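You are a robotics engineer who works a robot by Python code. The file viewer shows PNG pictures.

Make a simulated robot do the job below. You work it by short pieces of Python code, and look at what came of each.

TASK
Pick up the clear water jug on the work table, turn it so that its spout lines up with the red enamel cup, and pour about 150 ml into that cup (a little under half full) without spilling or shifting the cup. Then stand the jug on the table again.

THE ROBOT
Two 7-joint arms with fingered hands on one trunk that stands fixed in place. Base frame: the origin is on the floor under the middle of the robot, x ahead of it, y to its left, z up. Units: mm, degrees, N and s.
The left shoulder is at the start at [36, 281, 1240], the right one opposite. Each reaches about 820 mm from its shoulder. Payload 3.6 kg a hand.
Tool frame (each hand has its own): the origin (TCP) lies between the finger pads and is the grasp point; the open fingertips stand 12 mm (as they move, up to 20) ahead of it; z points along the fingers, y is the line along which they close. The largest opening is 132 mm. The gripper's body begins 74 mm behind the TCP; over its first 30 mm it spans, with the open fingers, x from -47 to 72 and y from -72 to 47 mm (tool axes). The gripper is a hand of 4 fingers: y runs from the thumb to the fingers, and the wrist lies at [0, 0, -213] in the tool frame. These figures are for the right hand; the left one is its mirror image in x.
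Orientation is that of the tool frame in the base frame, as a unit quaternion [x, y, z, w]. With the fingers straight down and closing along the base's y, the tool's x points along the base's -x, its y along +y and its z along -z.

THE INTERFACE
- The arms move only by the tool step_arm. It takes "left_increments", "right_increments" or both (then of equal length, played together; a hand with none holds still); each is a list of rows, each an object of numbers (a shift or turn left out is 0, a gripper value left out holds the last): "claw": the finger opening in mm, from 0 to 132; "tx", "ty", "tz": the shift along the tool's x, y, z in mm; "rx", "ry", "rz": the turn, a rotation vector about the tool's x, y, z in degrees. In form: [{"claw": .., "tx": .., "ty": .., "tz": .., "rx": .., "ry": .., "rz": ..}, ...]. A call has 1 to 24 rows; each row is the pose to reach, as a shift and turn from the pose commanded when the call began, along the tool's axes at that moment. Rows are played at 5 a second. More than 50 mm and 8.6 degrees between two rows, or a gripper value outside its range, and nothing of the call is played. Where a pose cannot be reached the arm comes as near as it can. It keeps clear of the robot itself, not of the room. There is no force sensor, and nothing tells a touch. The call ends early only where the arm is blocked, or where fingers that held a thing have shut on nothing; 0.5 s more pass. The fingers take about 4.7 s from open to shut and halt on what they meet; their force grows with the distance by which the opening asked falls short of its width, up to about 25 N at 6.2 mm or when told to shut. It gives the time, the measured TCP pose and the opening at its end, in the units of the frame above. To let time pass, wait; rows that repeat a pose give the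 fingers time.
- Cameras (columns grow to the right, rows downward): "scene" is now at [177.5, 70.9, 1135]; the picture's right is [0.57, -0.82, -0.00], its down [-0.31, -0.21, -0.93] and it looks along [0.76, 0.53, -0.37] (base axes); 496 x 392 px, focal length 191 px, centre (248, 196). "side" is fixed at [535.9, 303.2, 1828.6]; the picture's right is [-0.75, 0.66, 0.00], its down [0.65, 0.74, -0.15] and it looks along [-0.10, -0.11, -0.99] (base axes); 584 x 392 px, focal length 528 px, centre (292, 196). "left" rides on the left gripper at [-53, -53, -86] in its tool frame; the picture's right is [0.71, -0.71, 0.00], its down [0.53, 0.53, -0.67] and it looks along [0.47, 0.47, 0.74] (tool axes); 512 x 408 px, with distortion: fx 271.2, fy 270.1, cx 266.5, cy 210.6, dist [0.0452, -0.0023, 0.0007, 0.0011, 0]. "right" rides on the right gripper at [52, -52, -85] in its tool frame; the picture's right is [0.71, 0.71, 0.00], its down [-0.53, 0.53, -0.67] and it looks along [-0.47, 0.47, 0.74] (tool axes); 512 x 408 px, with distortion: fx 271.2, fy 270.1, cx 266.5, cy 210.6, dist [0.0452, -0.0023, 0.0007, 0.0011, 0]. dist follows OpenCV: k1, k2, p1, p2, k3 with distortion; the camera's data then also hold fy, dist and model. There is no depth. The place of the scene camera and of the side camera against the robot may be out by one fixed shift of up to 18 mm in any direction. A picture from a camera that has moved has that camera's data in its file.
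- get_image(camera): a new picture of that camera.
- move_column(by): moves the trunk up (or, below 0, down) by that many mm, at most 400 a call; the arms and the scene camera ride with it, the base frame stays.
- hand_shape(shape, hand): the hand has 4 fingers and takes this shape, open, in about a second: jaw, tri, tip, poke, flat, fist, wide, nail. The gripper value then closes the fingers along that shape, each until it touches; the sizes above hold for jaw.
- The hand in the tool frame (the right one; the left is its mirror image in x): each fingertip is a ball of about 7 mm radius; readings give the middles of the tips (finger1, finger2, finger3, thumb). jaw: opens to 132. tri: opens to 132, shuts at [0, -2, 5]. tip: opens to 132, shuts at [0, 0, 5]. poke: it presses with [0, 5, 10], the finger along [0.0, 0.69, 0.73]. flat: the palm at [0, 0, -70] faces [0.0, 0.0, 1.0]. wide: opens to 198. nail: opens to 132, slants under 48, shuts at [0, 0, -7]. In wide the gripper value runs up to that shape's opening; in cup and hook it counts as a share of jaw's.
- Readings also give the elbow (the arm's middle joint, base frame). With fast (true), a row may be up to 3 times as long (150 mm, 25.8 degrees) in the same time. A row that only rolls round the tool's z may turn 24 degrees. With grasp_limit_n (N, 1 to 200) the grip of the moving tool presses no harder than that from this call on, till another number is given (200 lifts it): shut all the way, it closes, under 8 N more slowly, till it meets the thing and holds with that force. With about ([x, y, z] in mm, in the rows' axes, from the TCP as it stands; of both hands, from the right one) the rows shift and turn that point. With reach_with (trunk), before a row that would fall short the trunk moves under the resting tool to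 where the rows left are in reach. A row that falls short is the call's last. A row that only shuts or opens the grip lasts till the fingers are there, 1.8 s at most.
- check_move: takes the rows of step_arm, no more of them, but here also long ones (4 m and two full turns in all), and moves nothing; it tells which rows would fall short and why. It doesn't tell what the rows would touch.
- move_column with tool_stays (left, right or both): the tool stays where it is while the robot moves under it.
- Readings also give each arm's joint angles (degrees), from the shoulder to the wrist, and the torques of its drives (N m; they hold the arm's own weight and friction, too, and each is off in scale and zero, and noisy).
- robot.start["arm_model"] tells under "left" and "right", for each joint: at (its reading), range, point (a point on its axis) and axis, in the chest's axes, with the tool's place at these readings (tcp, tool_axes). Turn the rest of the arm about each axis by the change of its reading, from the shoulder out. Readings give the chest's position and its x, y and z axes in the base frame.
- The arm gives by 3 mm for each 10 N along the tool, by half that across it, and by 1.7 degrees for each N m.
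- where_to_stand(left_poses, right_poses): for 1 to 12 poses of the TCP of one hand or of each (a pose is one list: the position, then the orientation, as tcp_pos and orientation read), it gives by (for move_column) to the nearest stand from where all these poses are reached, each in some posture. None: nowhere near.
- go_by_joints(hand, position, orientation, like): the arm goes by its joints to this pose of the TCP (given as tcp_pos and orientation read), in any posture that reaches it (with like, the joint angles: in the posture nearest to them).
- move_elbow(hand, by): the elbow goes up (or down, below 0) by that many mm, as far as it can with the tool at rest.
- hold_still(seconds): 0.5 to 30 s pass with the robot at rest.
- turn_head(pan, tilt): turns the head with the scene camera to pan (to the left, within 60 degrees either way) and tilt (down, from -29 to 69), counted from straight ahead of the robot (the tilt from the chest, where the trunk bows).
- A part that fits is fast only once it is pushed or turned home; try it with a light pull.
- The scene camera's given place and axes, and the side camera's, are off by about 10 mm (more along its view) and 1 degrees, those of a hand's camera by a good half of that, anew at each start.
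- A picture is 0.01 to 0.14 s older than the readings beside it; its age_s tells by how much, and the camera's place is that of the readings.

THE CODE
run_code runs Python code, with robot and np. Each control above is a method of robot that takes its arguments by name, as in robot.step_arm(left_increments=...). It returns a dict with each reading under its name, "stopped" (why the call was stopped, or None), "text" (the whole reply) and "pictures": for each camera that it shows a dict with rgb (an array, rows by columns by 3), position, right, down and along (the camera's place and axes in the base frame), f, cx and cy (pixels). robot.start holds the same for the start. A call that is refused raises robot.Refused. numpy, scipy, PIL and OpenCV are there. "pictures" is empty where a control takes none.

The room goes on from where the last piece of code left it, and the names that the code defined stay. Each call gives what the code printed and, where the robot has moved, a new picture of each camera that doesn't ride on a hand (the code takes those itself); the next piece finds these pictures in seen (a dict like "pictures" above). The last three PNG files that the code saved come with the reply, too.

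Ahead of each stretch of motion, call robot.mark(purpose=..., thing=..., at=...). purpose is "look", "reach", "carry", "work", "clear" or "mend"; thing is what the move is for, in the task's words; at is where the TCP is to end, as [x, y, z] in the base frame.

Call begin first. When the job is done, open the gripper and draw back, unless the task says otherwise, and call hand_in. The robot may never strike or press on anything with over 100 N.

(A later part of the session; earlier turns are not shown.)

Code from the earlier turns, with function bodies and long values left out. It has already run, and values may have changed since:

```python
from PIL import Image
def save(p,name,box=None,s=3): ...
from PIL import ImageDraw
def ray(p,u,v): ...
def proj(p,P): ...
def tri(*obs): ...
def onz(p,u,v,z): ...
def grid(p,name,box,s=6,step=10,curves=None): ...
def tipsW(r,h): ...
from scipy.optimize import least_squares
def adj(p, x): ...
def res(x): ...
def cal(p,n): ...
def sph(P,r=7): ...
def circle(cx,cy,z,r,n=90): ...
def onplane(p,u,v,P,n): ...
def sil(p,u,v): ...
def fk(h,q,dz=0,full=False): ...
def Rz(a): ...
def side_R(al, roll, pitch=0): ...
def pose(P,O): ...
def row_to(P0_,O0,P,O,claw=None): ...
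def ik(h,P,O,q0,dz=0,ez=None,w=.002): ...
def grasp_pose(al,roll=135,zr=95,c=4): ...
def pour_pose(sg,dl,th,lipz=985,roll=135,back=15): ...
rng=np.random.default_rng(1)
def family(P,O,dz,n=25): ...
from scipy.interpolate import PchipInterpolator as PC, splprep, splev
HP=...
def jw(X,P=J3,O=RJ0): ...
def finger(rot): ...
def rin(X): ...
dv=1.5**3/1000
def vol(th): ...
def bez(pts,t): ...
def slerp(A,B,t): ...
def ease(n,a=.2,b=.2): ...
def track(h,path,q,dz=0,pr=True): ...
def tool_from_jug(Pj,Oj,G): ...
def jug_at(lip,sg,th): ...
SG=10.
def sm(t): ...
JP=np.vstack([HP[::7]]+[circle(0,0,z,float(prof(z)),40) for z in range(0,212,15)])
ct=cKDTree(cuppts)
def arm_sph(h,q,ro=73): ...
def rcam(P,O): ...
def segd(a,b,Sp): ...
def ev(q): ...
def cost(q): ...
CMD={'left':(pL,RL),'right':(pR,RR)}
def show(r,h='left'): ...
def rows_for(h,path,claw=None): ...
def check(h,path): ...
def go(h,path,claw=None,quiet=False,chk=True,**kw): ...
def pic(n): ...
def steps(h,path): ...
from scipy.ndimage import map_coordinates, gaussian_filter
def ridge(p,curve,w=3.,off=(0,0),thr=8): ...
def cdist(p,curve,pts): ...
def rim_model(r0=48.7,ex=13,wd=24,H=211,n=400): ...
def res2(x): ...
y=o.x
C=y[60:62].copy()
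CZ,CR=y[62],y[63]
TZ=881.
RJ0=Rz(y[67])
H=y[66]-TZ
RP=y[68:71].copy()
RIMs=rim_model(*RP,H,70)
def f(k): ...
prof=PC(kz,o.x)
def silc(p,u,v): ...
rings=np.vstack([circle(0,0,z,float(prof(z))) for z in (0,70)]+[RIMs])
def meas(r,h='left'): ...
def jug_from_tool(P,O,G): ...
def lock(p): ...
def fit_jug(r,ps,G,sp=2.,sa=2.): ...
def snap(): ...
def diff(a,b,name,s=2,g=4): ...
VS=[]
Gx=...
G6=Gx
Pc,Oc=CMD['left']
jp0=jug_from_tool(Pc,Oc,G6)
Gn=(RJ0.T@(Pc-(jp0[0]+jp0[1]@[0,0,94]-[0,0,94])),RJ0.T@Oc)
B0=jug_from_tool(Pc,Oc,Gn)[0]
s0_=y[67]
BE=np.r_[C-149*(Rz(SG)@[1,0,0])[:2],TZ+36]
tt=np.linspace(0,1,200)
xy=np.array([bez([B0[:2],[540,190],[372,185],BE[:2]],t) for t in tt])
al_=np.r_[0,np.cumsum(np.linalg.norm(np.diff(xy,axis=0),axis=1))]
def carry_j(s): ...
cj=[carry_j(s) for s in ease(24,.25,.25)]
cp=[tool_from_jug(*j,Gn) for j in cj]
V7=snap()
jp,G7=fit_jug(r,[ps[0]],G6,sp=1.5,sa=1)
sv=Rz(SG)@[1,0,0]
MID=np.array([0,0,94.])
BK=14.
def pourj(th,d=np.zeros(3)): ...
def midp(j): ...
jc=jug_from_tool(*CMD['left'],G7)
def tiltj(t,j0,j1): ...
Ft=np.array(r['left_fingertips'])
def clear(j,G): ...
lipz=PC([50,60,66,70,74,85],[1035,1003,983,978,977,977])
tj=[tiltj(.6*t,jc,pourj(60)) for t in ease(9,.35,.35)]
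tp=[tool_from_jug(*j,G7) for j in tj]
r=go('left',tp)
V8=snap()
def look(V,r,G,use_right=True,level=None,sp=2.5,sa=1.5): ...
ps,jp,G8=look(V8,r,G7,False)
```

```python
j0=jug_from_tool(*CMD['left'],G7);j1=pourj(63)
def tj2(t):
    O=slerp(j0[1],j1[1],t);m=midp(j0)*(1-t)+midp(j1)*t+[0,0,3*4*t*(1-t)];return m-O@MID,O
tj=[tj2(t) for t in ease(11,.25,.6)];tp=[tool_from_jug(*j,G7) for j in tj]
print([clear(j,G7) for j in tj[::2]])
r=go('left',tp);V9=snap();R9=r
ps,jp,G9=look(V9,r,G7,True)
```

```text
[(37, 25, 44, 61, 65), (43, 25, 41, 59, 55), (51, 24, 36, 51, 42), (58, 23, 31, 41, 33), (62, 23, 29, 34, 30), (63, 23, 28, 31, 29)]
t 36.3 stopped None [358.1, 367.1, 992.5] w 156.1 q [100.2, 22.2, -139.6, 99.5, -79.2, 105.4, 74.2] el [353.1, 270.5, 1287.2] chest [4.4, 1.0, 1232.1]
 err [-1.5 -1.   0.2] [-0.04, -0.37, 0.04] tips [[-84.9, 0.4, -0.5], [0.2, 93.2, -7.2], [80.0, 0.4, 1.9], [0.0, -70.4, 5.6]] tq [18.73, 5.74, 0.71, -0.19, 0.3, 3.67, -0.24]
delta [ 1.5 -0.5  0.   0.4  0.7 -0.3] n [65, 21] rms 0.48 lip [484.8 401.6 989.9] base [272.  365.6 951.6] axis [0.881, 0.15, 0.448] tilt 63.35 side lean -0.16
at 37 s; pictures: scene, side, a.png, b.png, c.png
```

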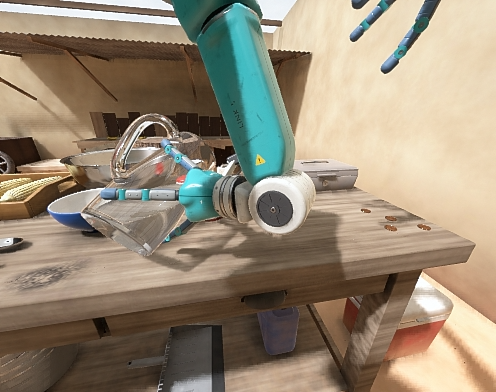

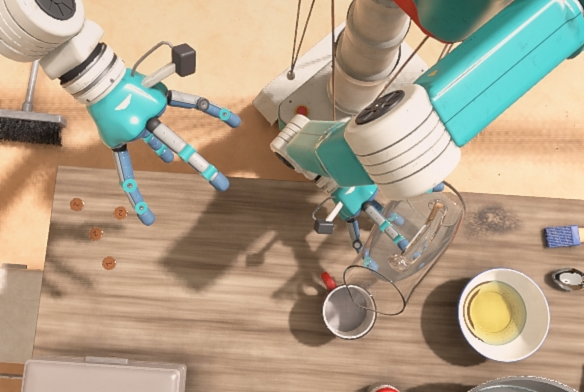

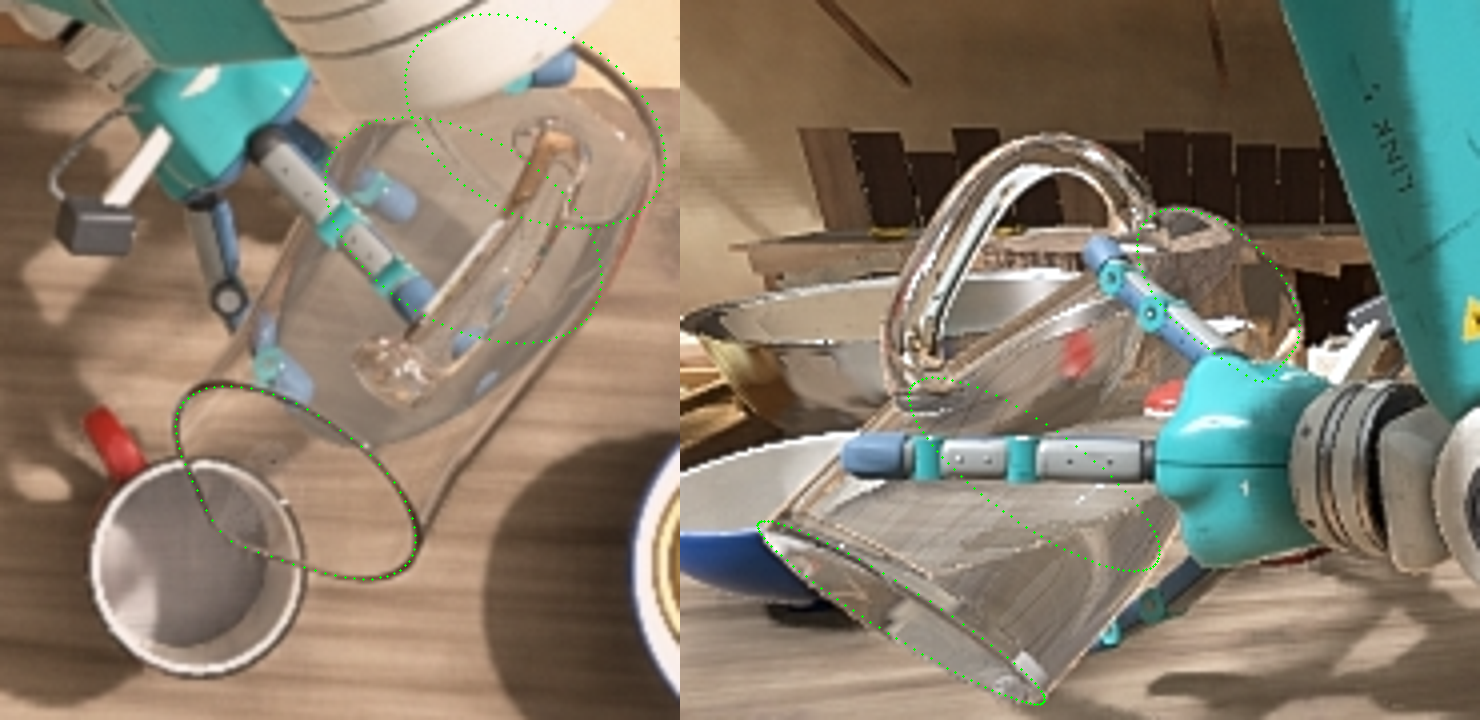

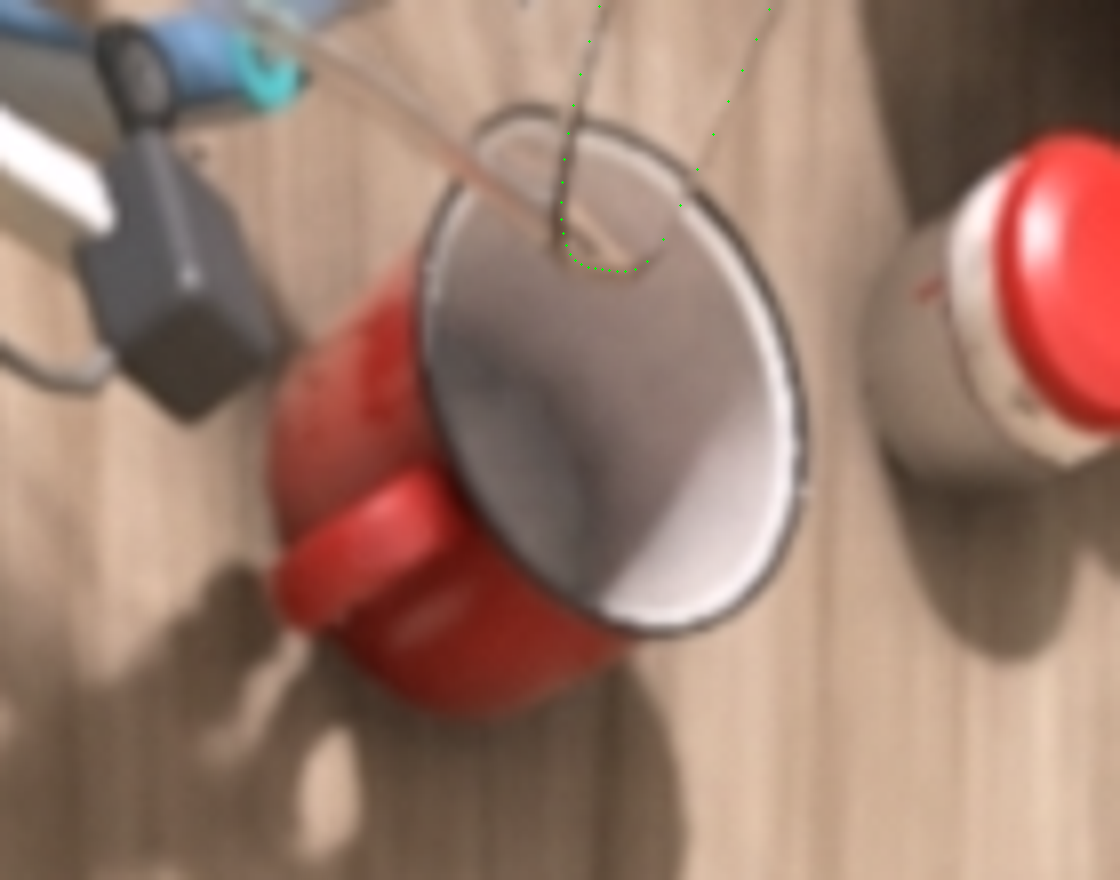

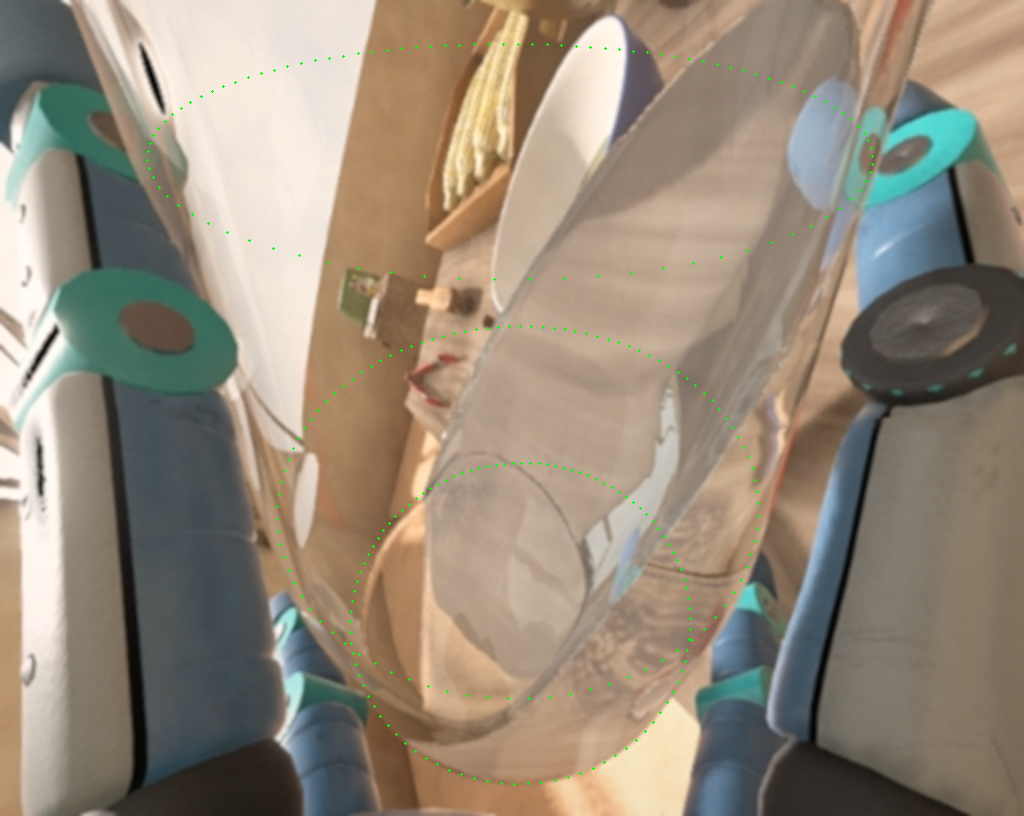

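```python
g=np.mgrid[-64:66:1.5,-60:60:1.5,6.75:H:1.5].reshape(3,-1).T;g=g+rng.uniform(-.75,.75,g.shape)
def rin(X):
    a=np.abs(np.arctan2(X[:,1],X[:,0]));w=np.exp(-(a/np.radians(RP[2]))**1.6)*np.clip((X[:,2]-170)/40,0,1)**2
    return prof(np.clip(X[:,2],0,210))-3.2+(RP[1]+1)*w
VOX=g[np.hypot(g[:,0],g[:,1])<rin(g)];V0=(VOX[:,2]<70.1).sum()*dv;print('V0',V0)
for th in range(66,80):print(th,np.round(V0-np.array(vol(th))),end=' ')
def waterline(jp,V):
    z=np.sort(jw(VOX,*jp)[:,2])[int(V/dv)];aa,zz=np.meshgrid(np.linspace(-np.pi,np.pi,300),np.arange(6,210,.5))
    X=np.c_[np.cos(aa).ravel(),np.sin(aa).ravel(),zz.ravel()];X[:,:2]*=rin(X)[:,None];W=jw(X,*jp);return z,W[np.abs(W[:,2]-z)<.08]
z,wl=waterline(jp,V0);print('level',z)
grid(ps[0],'a.png',(310,170,470,350),6,0,[wl]);grid(ps[3],'c.png',(0,0,512,408),2,0,[wl])
CI=39.;CB=883.5
def cupprof(p,ref=None):
    az=np.degrees(np.arctan2(*(C-p['position'][:2])[::-1]));A=np.radians(az+np.arange(-70,71,1.));Z=np.arange(876,956,.5)
    aa,zz=np.meshgrid(A,Z);q=proj(p,np.c_[C[0]+CI*np.cos(aa).ravel(),C[1]+CI*np.sin(aa).ravel(),zz.ravel()])
    return Z,np.dstack([map_coordinates(p['rgb'][...,k].astype(float),q[:,::-1].T,order=3).reshape(aa.shape) for k in range(3)])
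def unwrap_img(p,name=None):
    Z,U=cupprof(p);im=Image.fromarray(np.clip(U[::-1,::-1],0,255).astype(np.uint8)).resize((141*4,160*4),Image.BICUBIC);d=ImageDraw.Draw(im)
    for z in range(880,956,5):
        yy=(Z[-1]-z)*8+2;d.line([(0,yy),(14,yy)],fill='blue');d.text((16,yy-5),str(z),fill='blue')
        for xx in range(100,560,90): d.point((xx,yy),fill='blue')
    if name:im.save(name)
    return im
unwrap_img(ps[1],'b.png');EMPTY=ps[1]
```

```text
V0 622.2825
66 [ -96.  -22. -254.] 67 [ -60.   20. -213.] 68 [ -25.   62. -172.] 69 [  10.  102. -130.] 70 [ 44. 142. -88.] 71 [ 78. 181. -47.] 72 [111. 219.  -5.] 73 [143. 257.  35.] 74 [175. 293.  76.] 75 [206. 328. 115.] 76 [237. 361. 154.] 77 [266. 394. 193.] 78 [295. 425. 230.] 79 [323. 455. 267.] level 983.8033921785807
at 37 s; pictures: a.png, c.png, b.png
```

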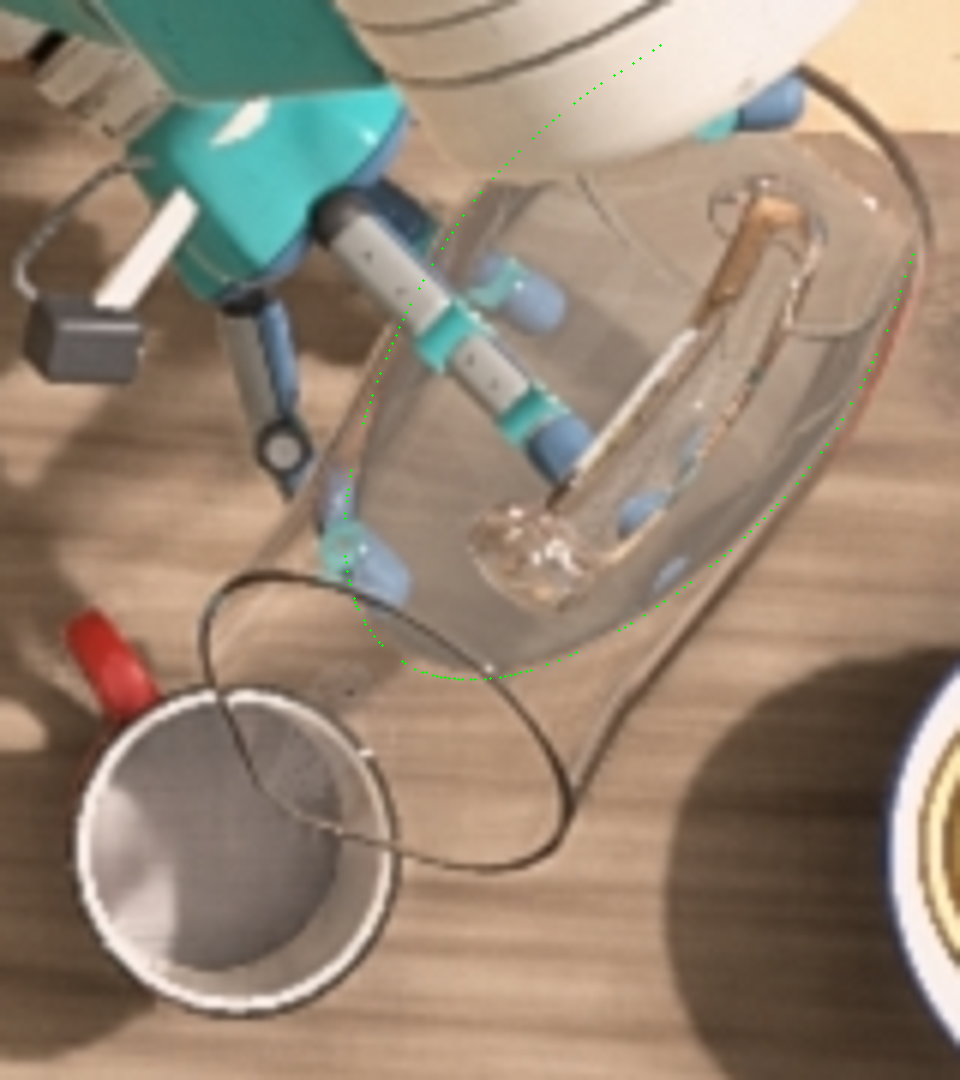

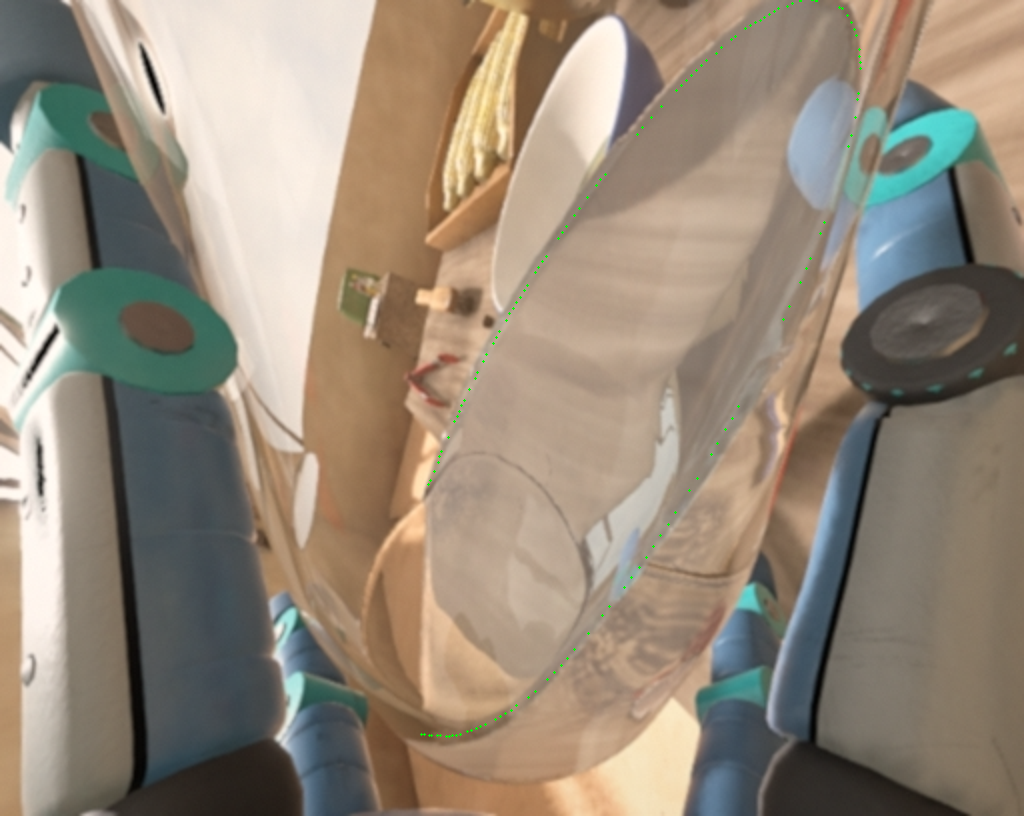

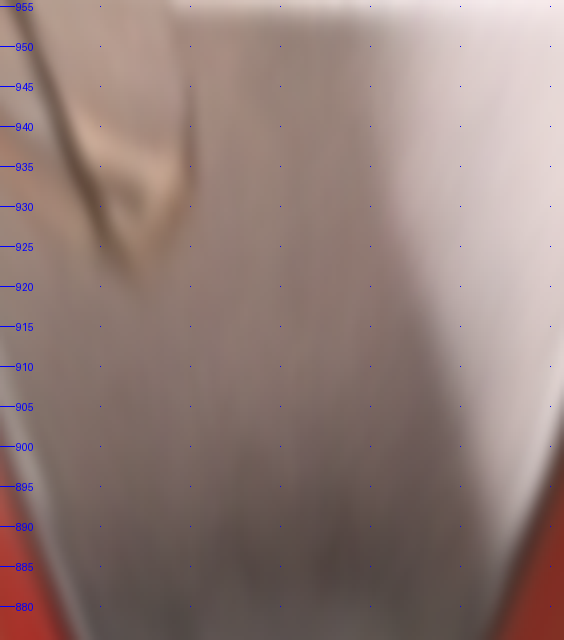

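```python
TH=63.
def tilt(to,n,a=.2,b=.5,hold=0):
    global TH
    ths=list(TH+(to-TH)*ease(n,a,b))+[to]*hold;r=go('left',[tool_from_jug(*pourj(t),G7) for t in ths]);TH=to;return r
r=tilt(69.5,13);V10=snap();R10=r
def view(V,r,G,vols):
    ps=[cal(V['side'],'side'),lock(cal(V['right'],'right')),cal(V['scene'],'scene'),cal(V['left'],'left')]
    jp=jug_from_tool(*meas(r),G);wl=[waterline(jp,V0-v)[1] for v in vols]
    a=grid(ps[0],None,(310,240,420,350),6,0);b=grid(ps[1],None,(190,0,290,100),7,0)
    im=Image.new('RGB',(1930,700));im.paste(a,(0,0));im.paste(b,(660,0));im.paste(unwrap_img(ps[1]),(1364,0));im.save('a.png')
    grid(ps[3],'c.png',(0,0,512,408),2,0,wl);return ps,jp
ps,jp=view(V10,r,G9,[0,100])
```

```text
t 39.4 stopped None [359.9, 367.2, 994.0] w 140.1 q [100.0, 22.9, -139.1, 99.0, -79.1, 105.9, 67.1] el [352.0, 278.3, 1290.0] chest [4.4, 1.1, 1232.1]
 err [-0.6 -1.   0.6] [-0.16, 0.02, 0.23] tips [[-79.8, -0.6, 1.4], [-0.4, 85.9, -2.9], [77.8, 0.0, 1.6], [0.0, -69.1, 6.1]] tq [18.75, 6.26, 0.87, -0.21, 0.29, 3.6, -0.28]
at 40 s; pictures: scene, side, a.png, c.png
```

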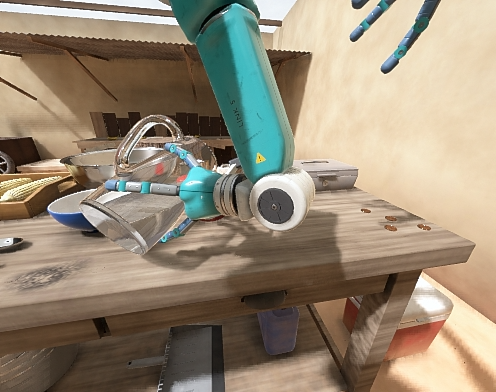

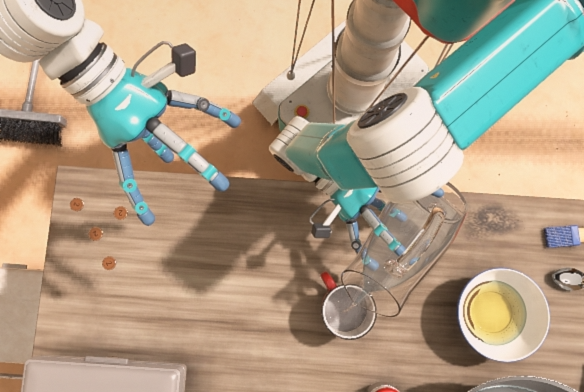

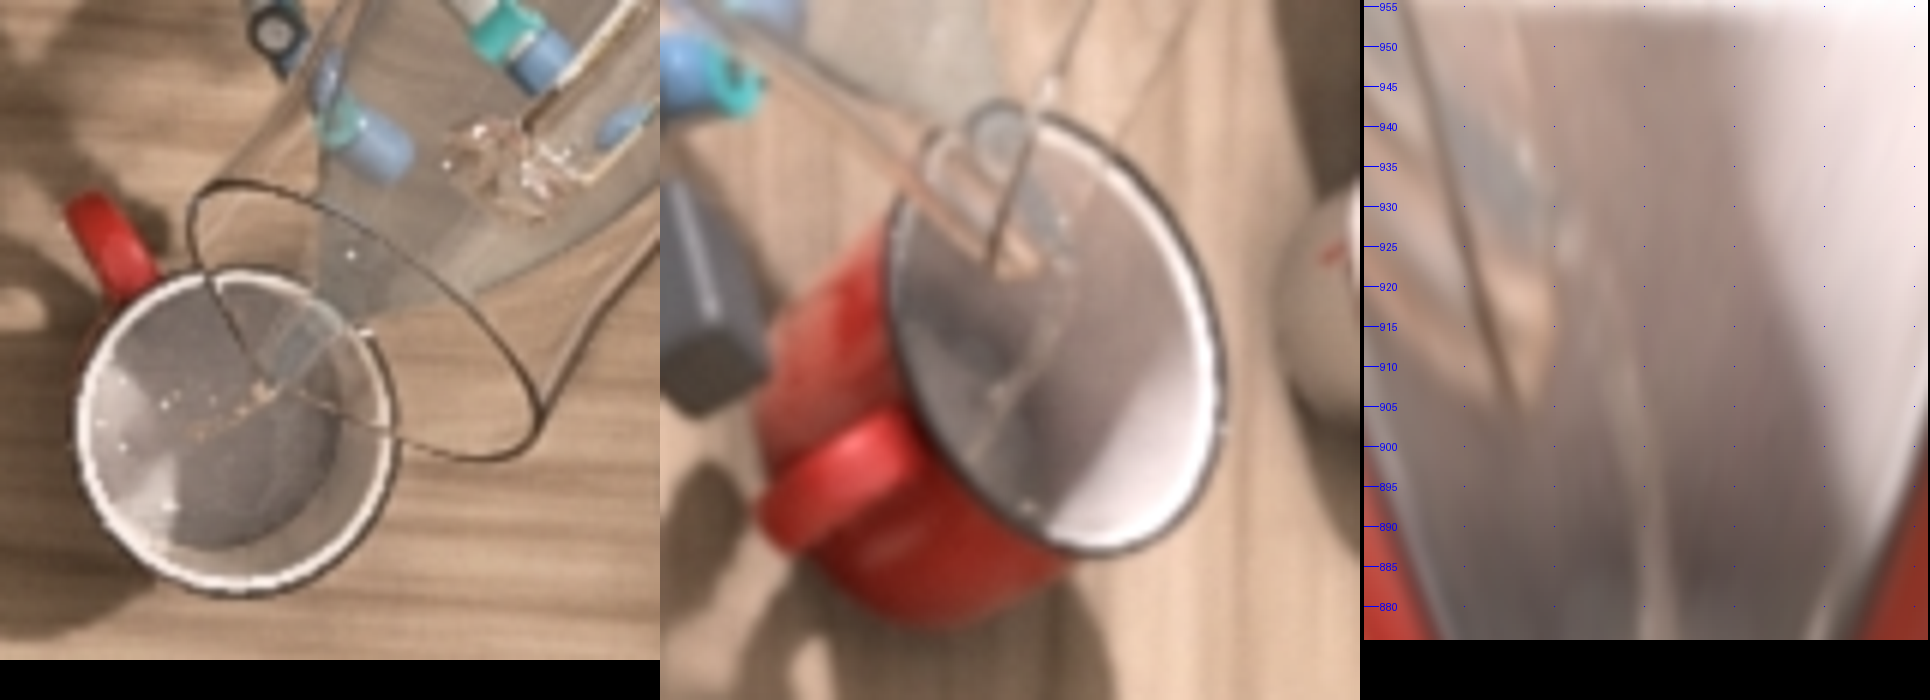

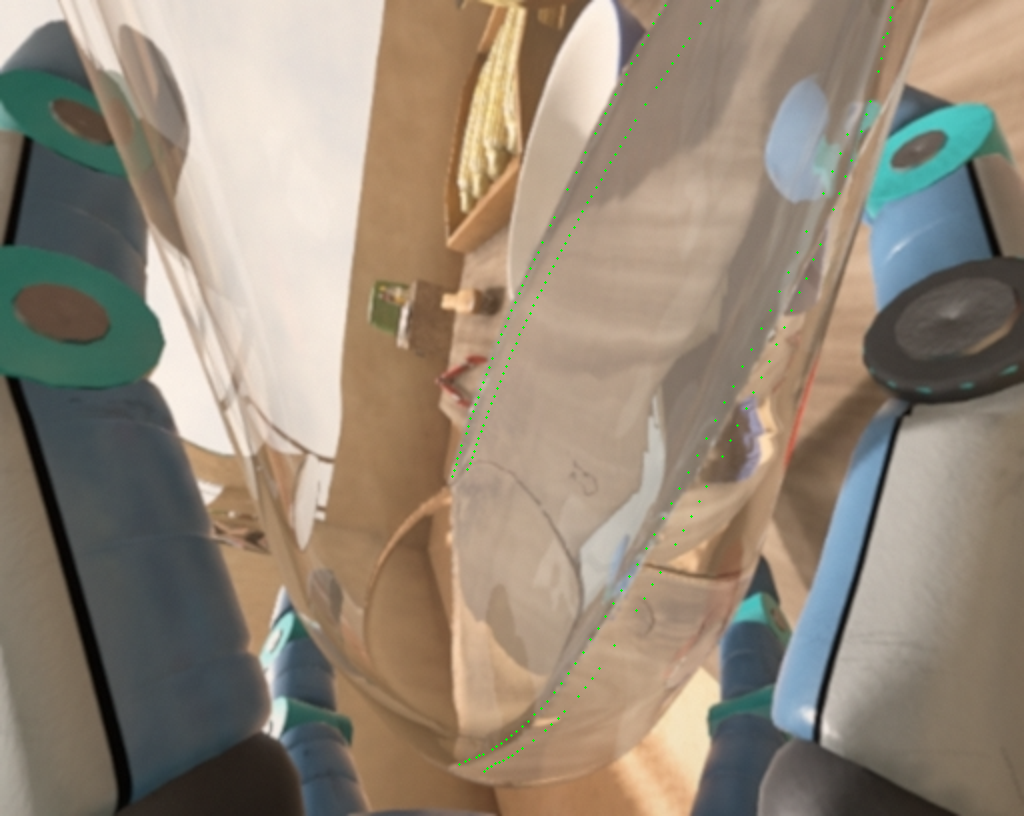

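```python
rr=robot.get_image(camera='left');print(rr['text'],rr['taken'])
V11=snap();print(robot.get_image(camera='side')['taken'])
ps,jp=view(V11,r,G9,[0,100]);diff(V10['left'],V11['left'],'b.png',g=3)
```

```text
taken
at 44 s; pictures: a.png, c.png, b.png
```

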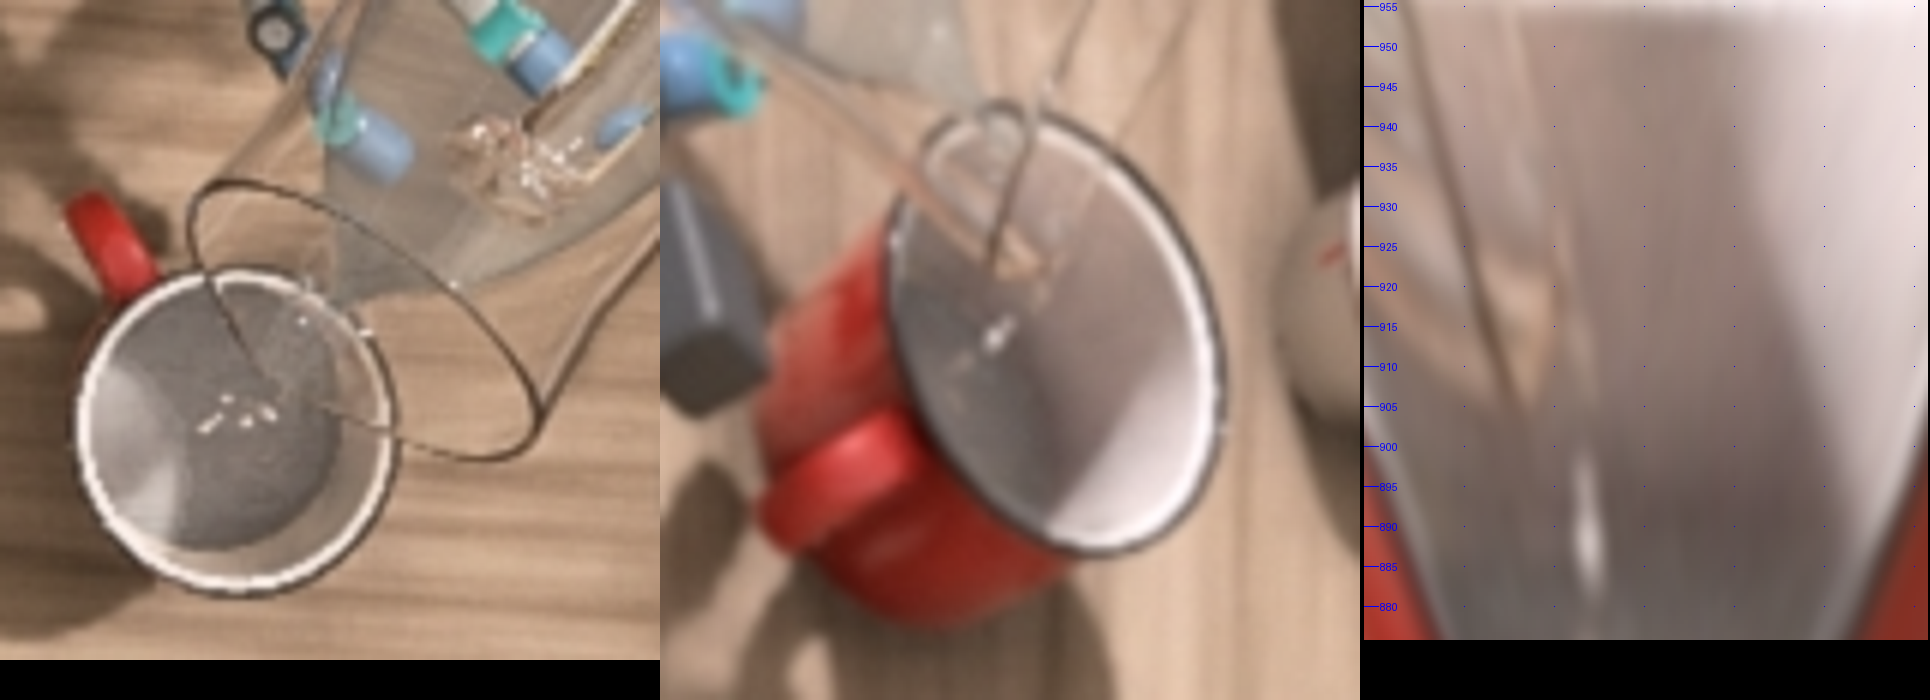

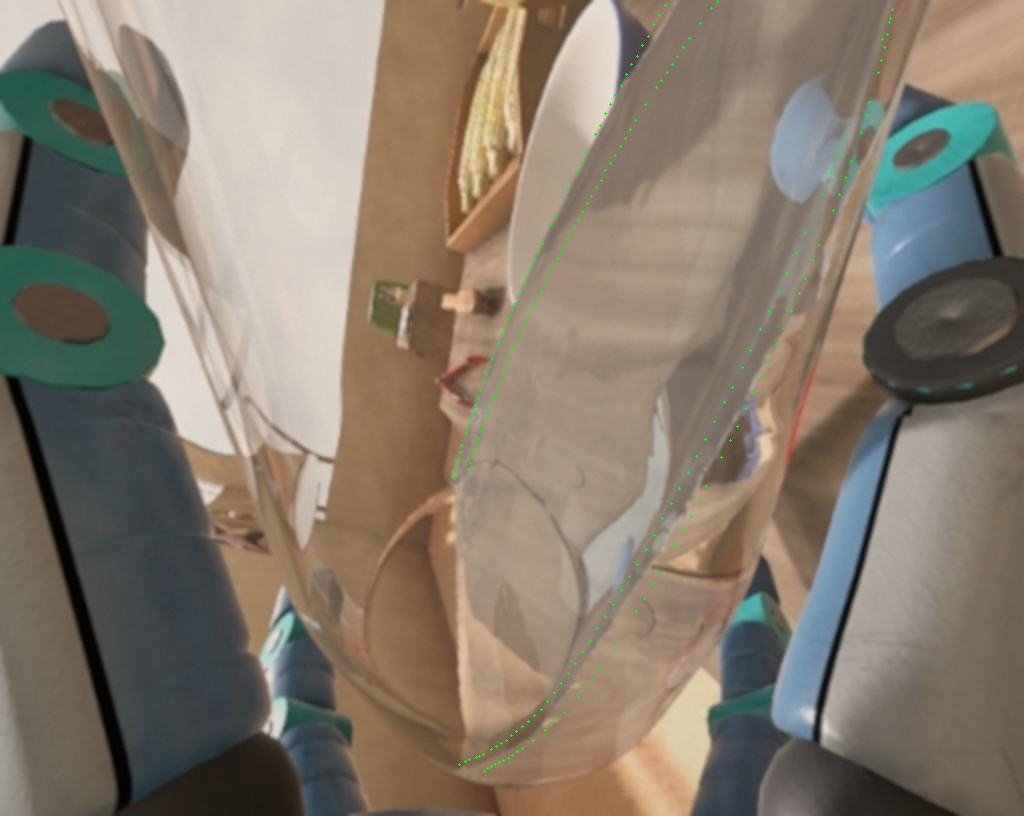

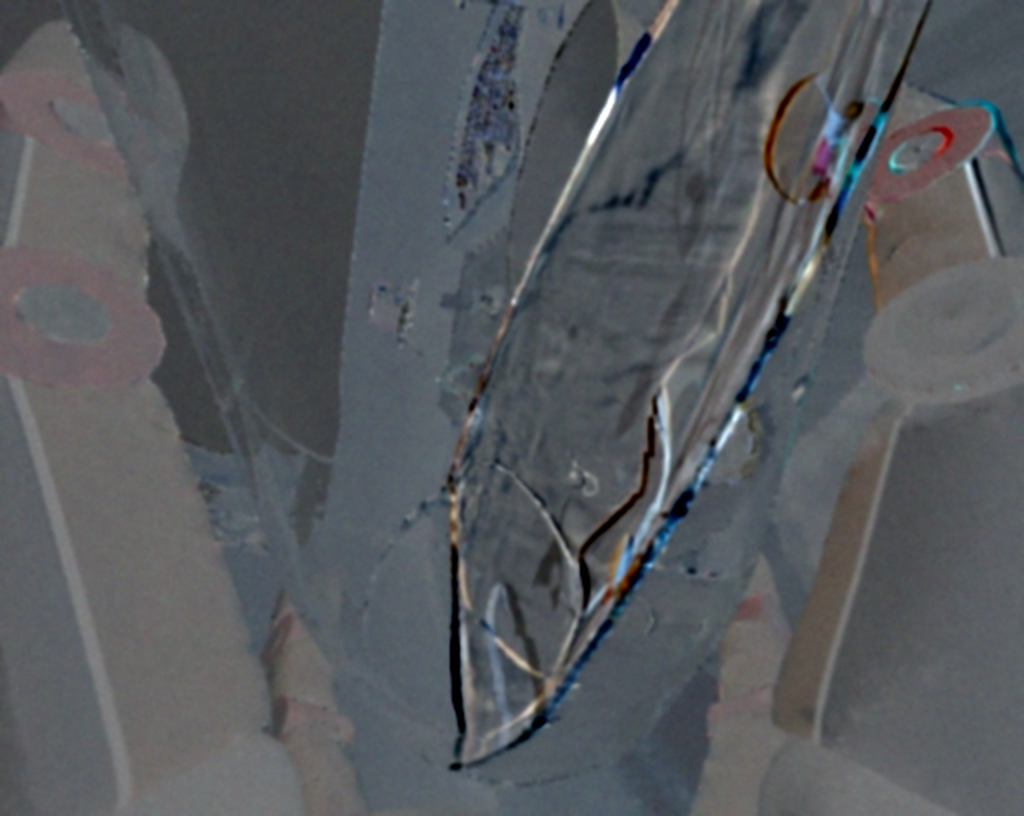

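```python
V11b={n:robot.get_image(camera=n)['pictures'][n] for n in ('left','right')}
r=tilt(72.0,12,.2,.3)
r=robot.hold_still(seconds=2.5);show(r);V12=snap();R12=r
ps,jp=view(V12,r,G9,[100,150])
```

```text
t 50.4 stopped None [361.2, 366.7, 999.2] w 140.1 q [100.6, 23.5, -138.8, 99.2, -78.9, 106.3, 64.1] el [353.2, 280.0, 1290.9] chest [4.4, 1.0, 1232.1]
 err [-0.1 -1.6  1.1] [-0.14, 0.0, 0.11] tips [[-79.8, -0.6, 1.4], [-0.4, 85.9, -2.9], [77.8, 0.0, 1.6], [0.0, -69.1, 6.1]] tq [18.54, 6.19, 1.1, -0.21, 0.28, 3.56, -0.23]
t 53.0 stopped None [361.1, 366.8, 999.3] w 145.4 q [100.6, 23.5, -138.8, 99.2, -78.9, 106.4, 64.1] el [353.2, 280.0, 1290.9] chest [4.3, 1.0, 1232.1]
 err [-0.2 -1.5  1.2] [-0.08, -0.03, 0.17] tips [[-79.8, -0.6, 1.4], [-0.4, 85.9, -2.9], [77.8, 0.0, 1.6], [0.0, -69.1, 6.1]] tq [18.14, 5.72, 0.96, -0.5, 0.24, 3.47, -0.2]
at 54 s; pictures: scene, side, a.png, c.png
```

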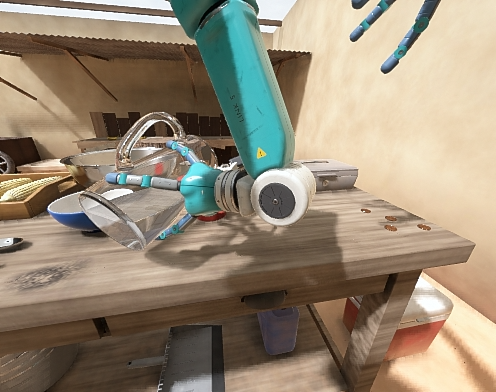

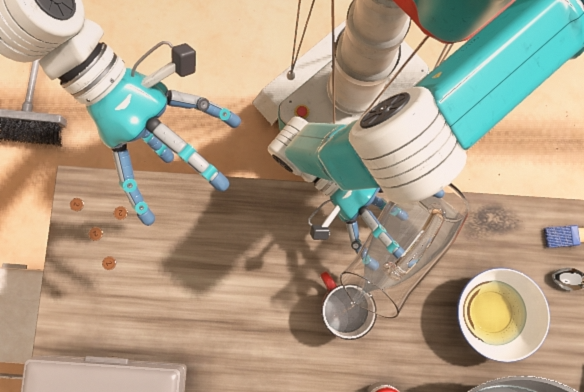

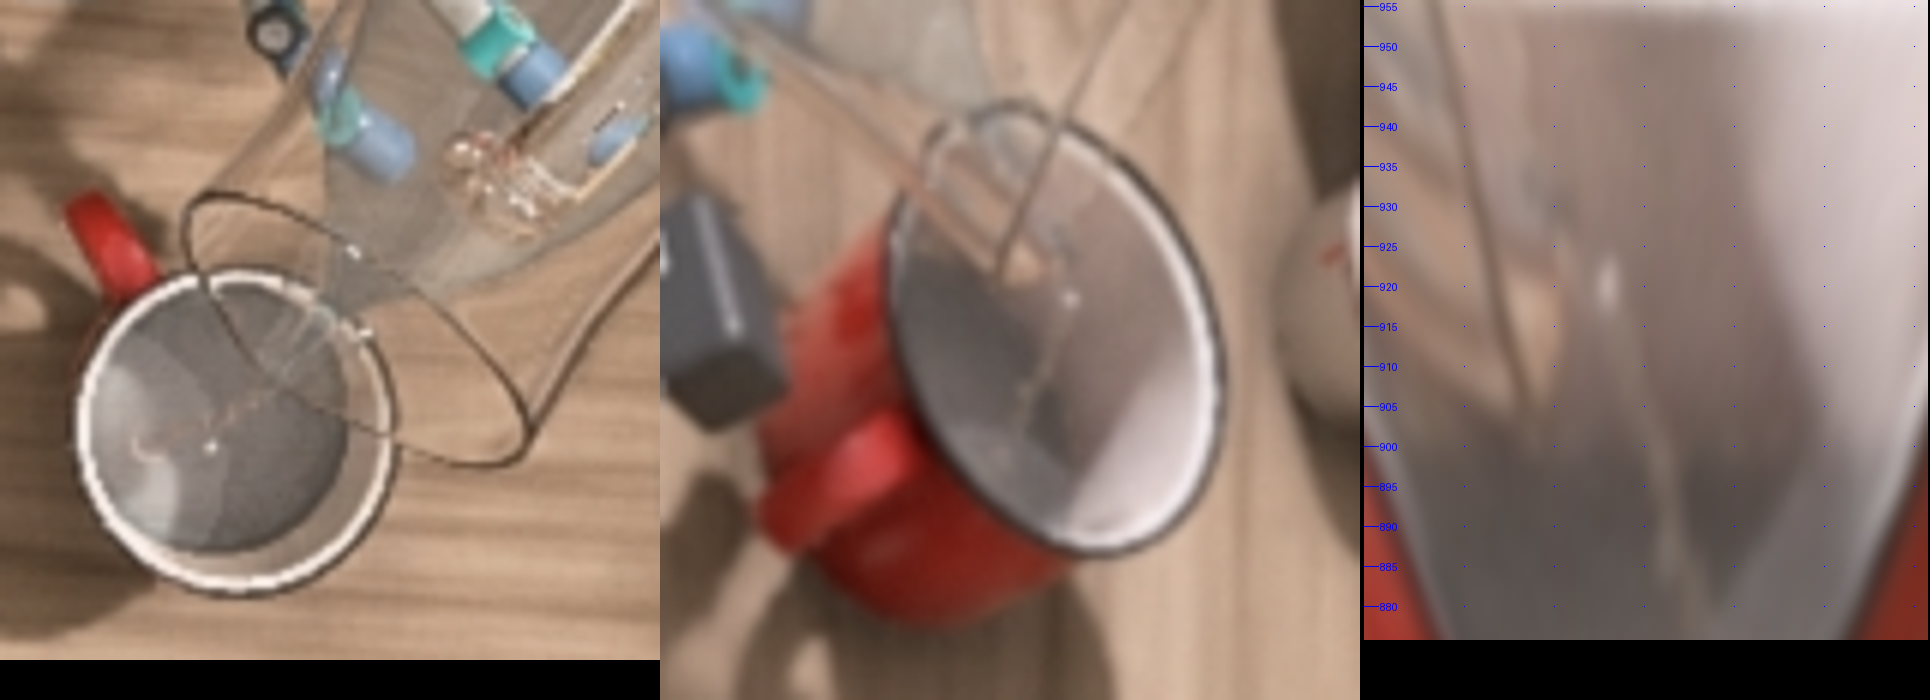

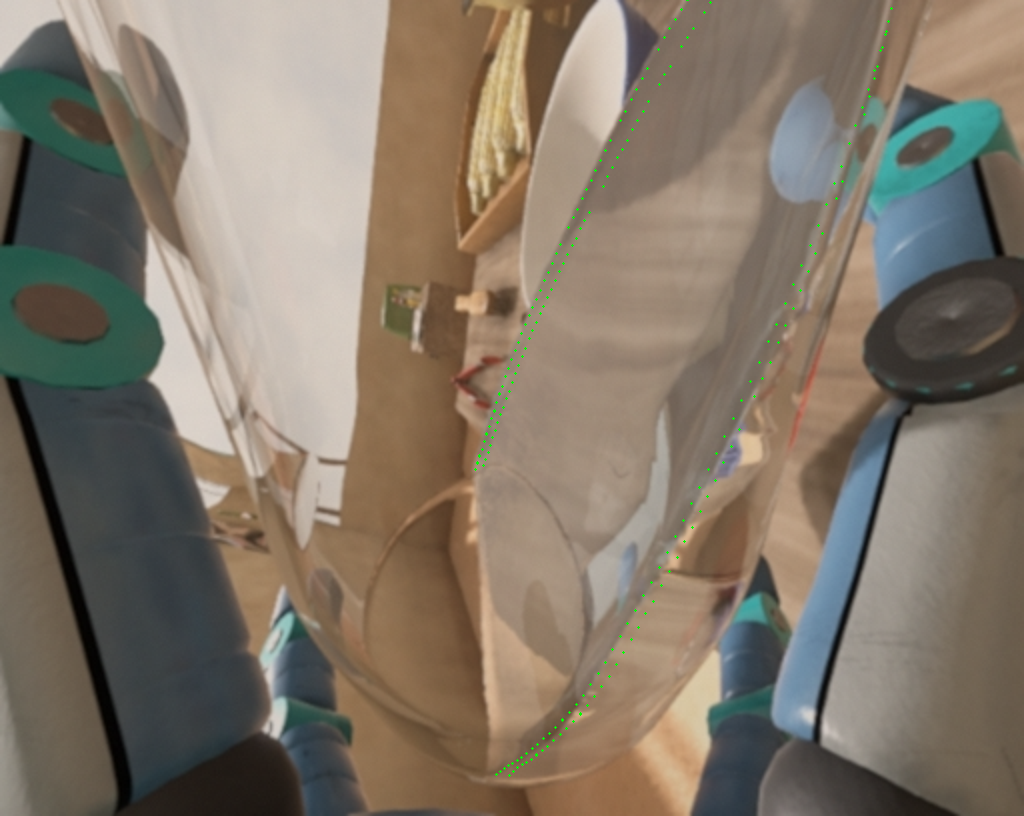

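```python
V13={n:robot.get_image(camera=n)['pictures'][n] for n in ('left','right','side')}
def arc(z,r,a0,a1,n): a=np.radians(np.linspace(a0,a1,n));return np.c_[C[0]+r*np.cos(a),C[1]+r*np.sin(a),z+0*a]
def lock(p):
    o=ridge(p,arc(CZ,CR,-135,125,70),2.5)
    s=least_squares(lambda v:np.r_[cdist(adj(p,np.r_[0,0,0,v]),circle(*C,CZ,CR,300),o)/.4,v/.15],np.zeros(3),loss='soft_l1');return adj(p,np.r_[0,0,0,s.x])
def jugvol(pl,r,G,rows=range(62,130,3),guess=100):
    p=cal(pl,'left');jp=jug_from_tool(*meas(r),G);zs=np.sort(jw(VOX,*jp)[:,2]);z0,wl=waterline(jp,V0-guess)
    wl=wl[((wl-jp[0])@jp[1])[:,1]>0];q=proj(p,wl);k=np.argsort(q[:,1]);I=gaussian_filter(p['rgb'].astype(float).mean(2),.8);out=[]
    for v in rows:
        u=np.interp(v,q[k,1],q[k,0])+np.arange(-9,9,.1);g_=map_coordinates(I,[v+0*u,u-1],order=1)-map_coordinates(I,[v+0*u,u+1],order=1);w=np.clip(g_-.6*g_.max(),0,None);u=(u*w).sum()/w.sum()
        o,d=ray(p,u,v);X=o+d*np.arange(90,260,.1)[:,None];Y=(X-jp[0])@jp[1];ins=np.hypot(Y[:,0],Y[:,1])<rin(Y)
        out.append(V0-np.searchsorted(zs,X[ins][-1,2])*dv)
    return np.median(out),np.std(out)
print('V9',jugvol(V9['left'],R9,G9,range(84,140,3),0),'V10',jugvol(V10['left'],R10,G9,guess=10),'V11',jugvol(V11['left'],R10,G9,guess=40),'V11b',jugvol(V11b['left'],R10,G9,guess=40),'V12',jugvol(V12['left'],R12,G9),'V13',jugvol(V13['left'],R12,G9))
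im=Image.new('RGB',(564*3,640))
for i,V in enumerate((V11b,V12,V13)): im.paste(unwrap_img(lock(cal(V['right'],'right'))),(564*i,0))
im.save('a.png');p=lock(cal(V13['right'],'right'))
grid(p,'b.png',(205,5,280,90),12,5,[arc(z,39,20,170,25) for z in (883.5,915)])
```

```text
V9 (np.float64(-35.73787499999992), np.float64(5.653663152021933)) V10 (np.float64(-12.959999999999923), np.float64(2.4824267631002552)) V11 (np.float64(6.949124999999981), np.float64(3.5464654138774487)) V11b (np.float64(11.728125000000091), np.float64(1.5298737434701186)) V12 (np.float64(90.31162500000005), np.float64(1.6602485300501015)) V13 (np.float64(100.75725), np.float64(4.88511221521773))
at 57 s; pictures: a.png, b.png
```

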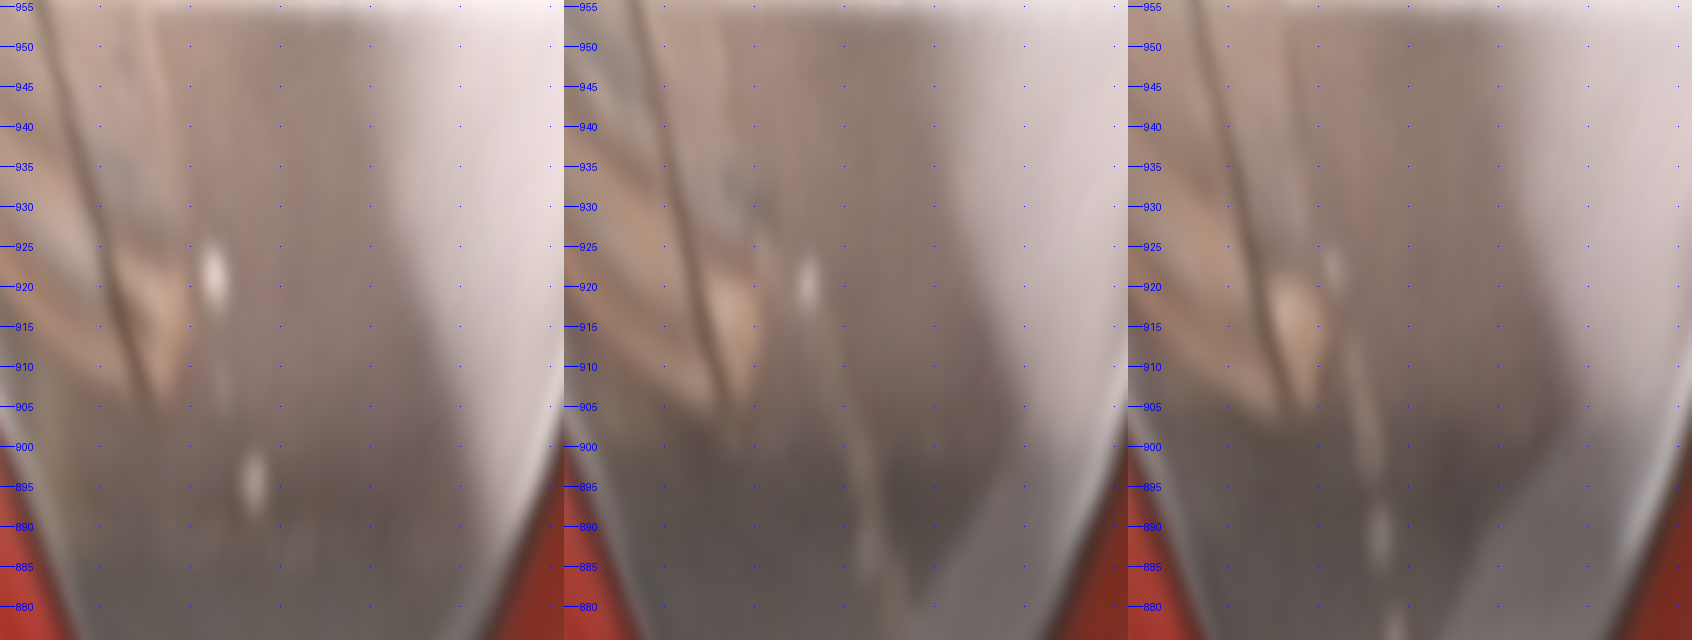

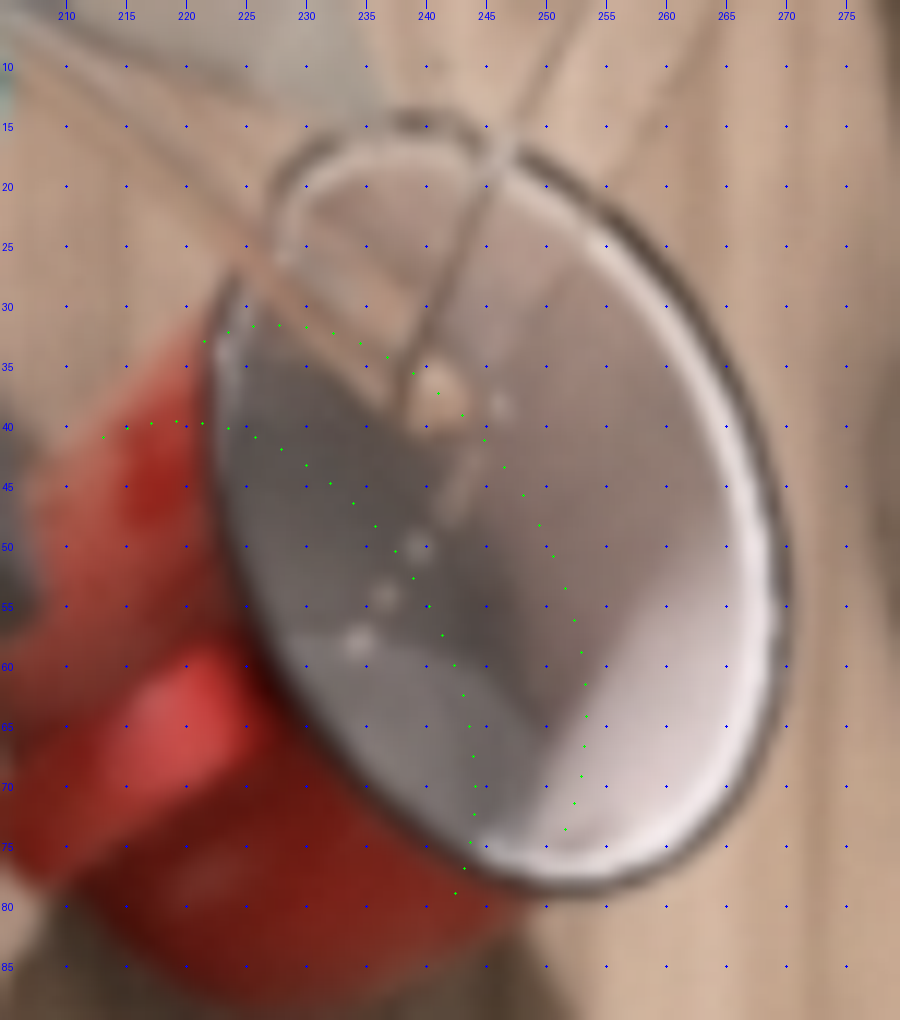

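```python
V14=snap()
print('V14',jugvol(V14['left'],R12,G9))
p=lock(cal(V14['right'],'right'))
im=Image.new('RGB',(1700,1300))
im.paste(grid(V9['right'],None,(130,0,300,130),5,0),(0,0));im.paste(grid(V14['right'],None,(130,0,300,130),5,0),(850,0))
im.paste(grid(V9['scene'],None,(100,170,270,300),5,0),(0,650));im.paste(grid(V14['scene'],None,(100,170,270,300),5,0),(850,650));im.save('a.png')
im=Image.new('RGB',(1964,700));im.paste(grid(V9['side'],None,(314,276,384,346),10,10),(0,0));im.paste(grid(V14['side'],None,(314,276,384,346),10,10),(700,0));im.paste(unwrap_img(p),(1400,0));im.save('b.png')
def cuplev(V):
    Z,U=cupprof(lock(cal(V['right'],'right')));out=[]
    for a,b in ((18,30),(30,42),(45,60),(60,70),(115,128)):
        u=U[:,a:b].mean(1);c=np.log(u[:,0]);g_=np.gradient(gaussian_filter(c,1.5));m=(Z>890)&(Z<925);out.append(Z[m][g_[m].argmax()])
    return np.array(out)
for V in (V12,V13,V14):print(cuplev(V))
```

```text
V14 (np.float64(105.27637500000003), np.float64(5.767204435953745))
[900.5 916.5 898.5 896.5 909. ]
[903.  917.5 902.5 904.  907. ]
[906.  916.  903.5 902.5 907.5]
at 61 s; pictures: a.png, b.png
```

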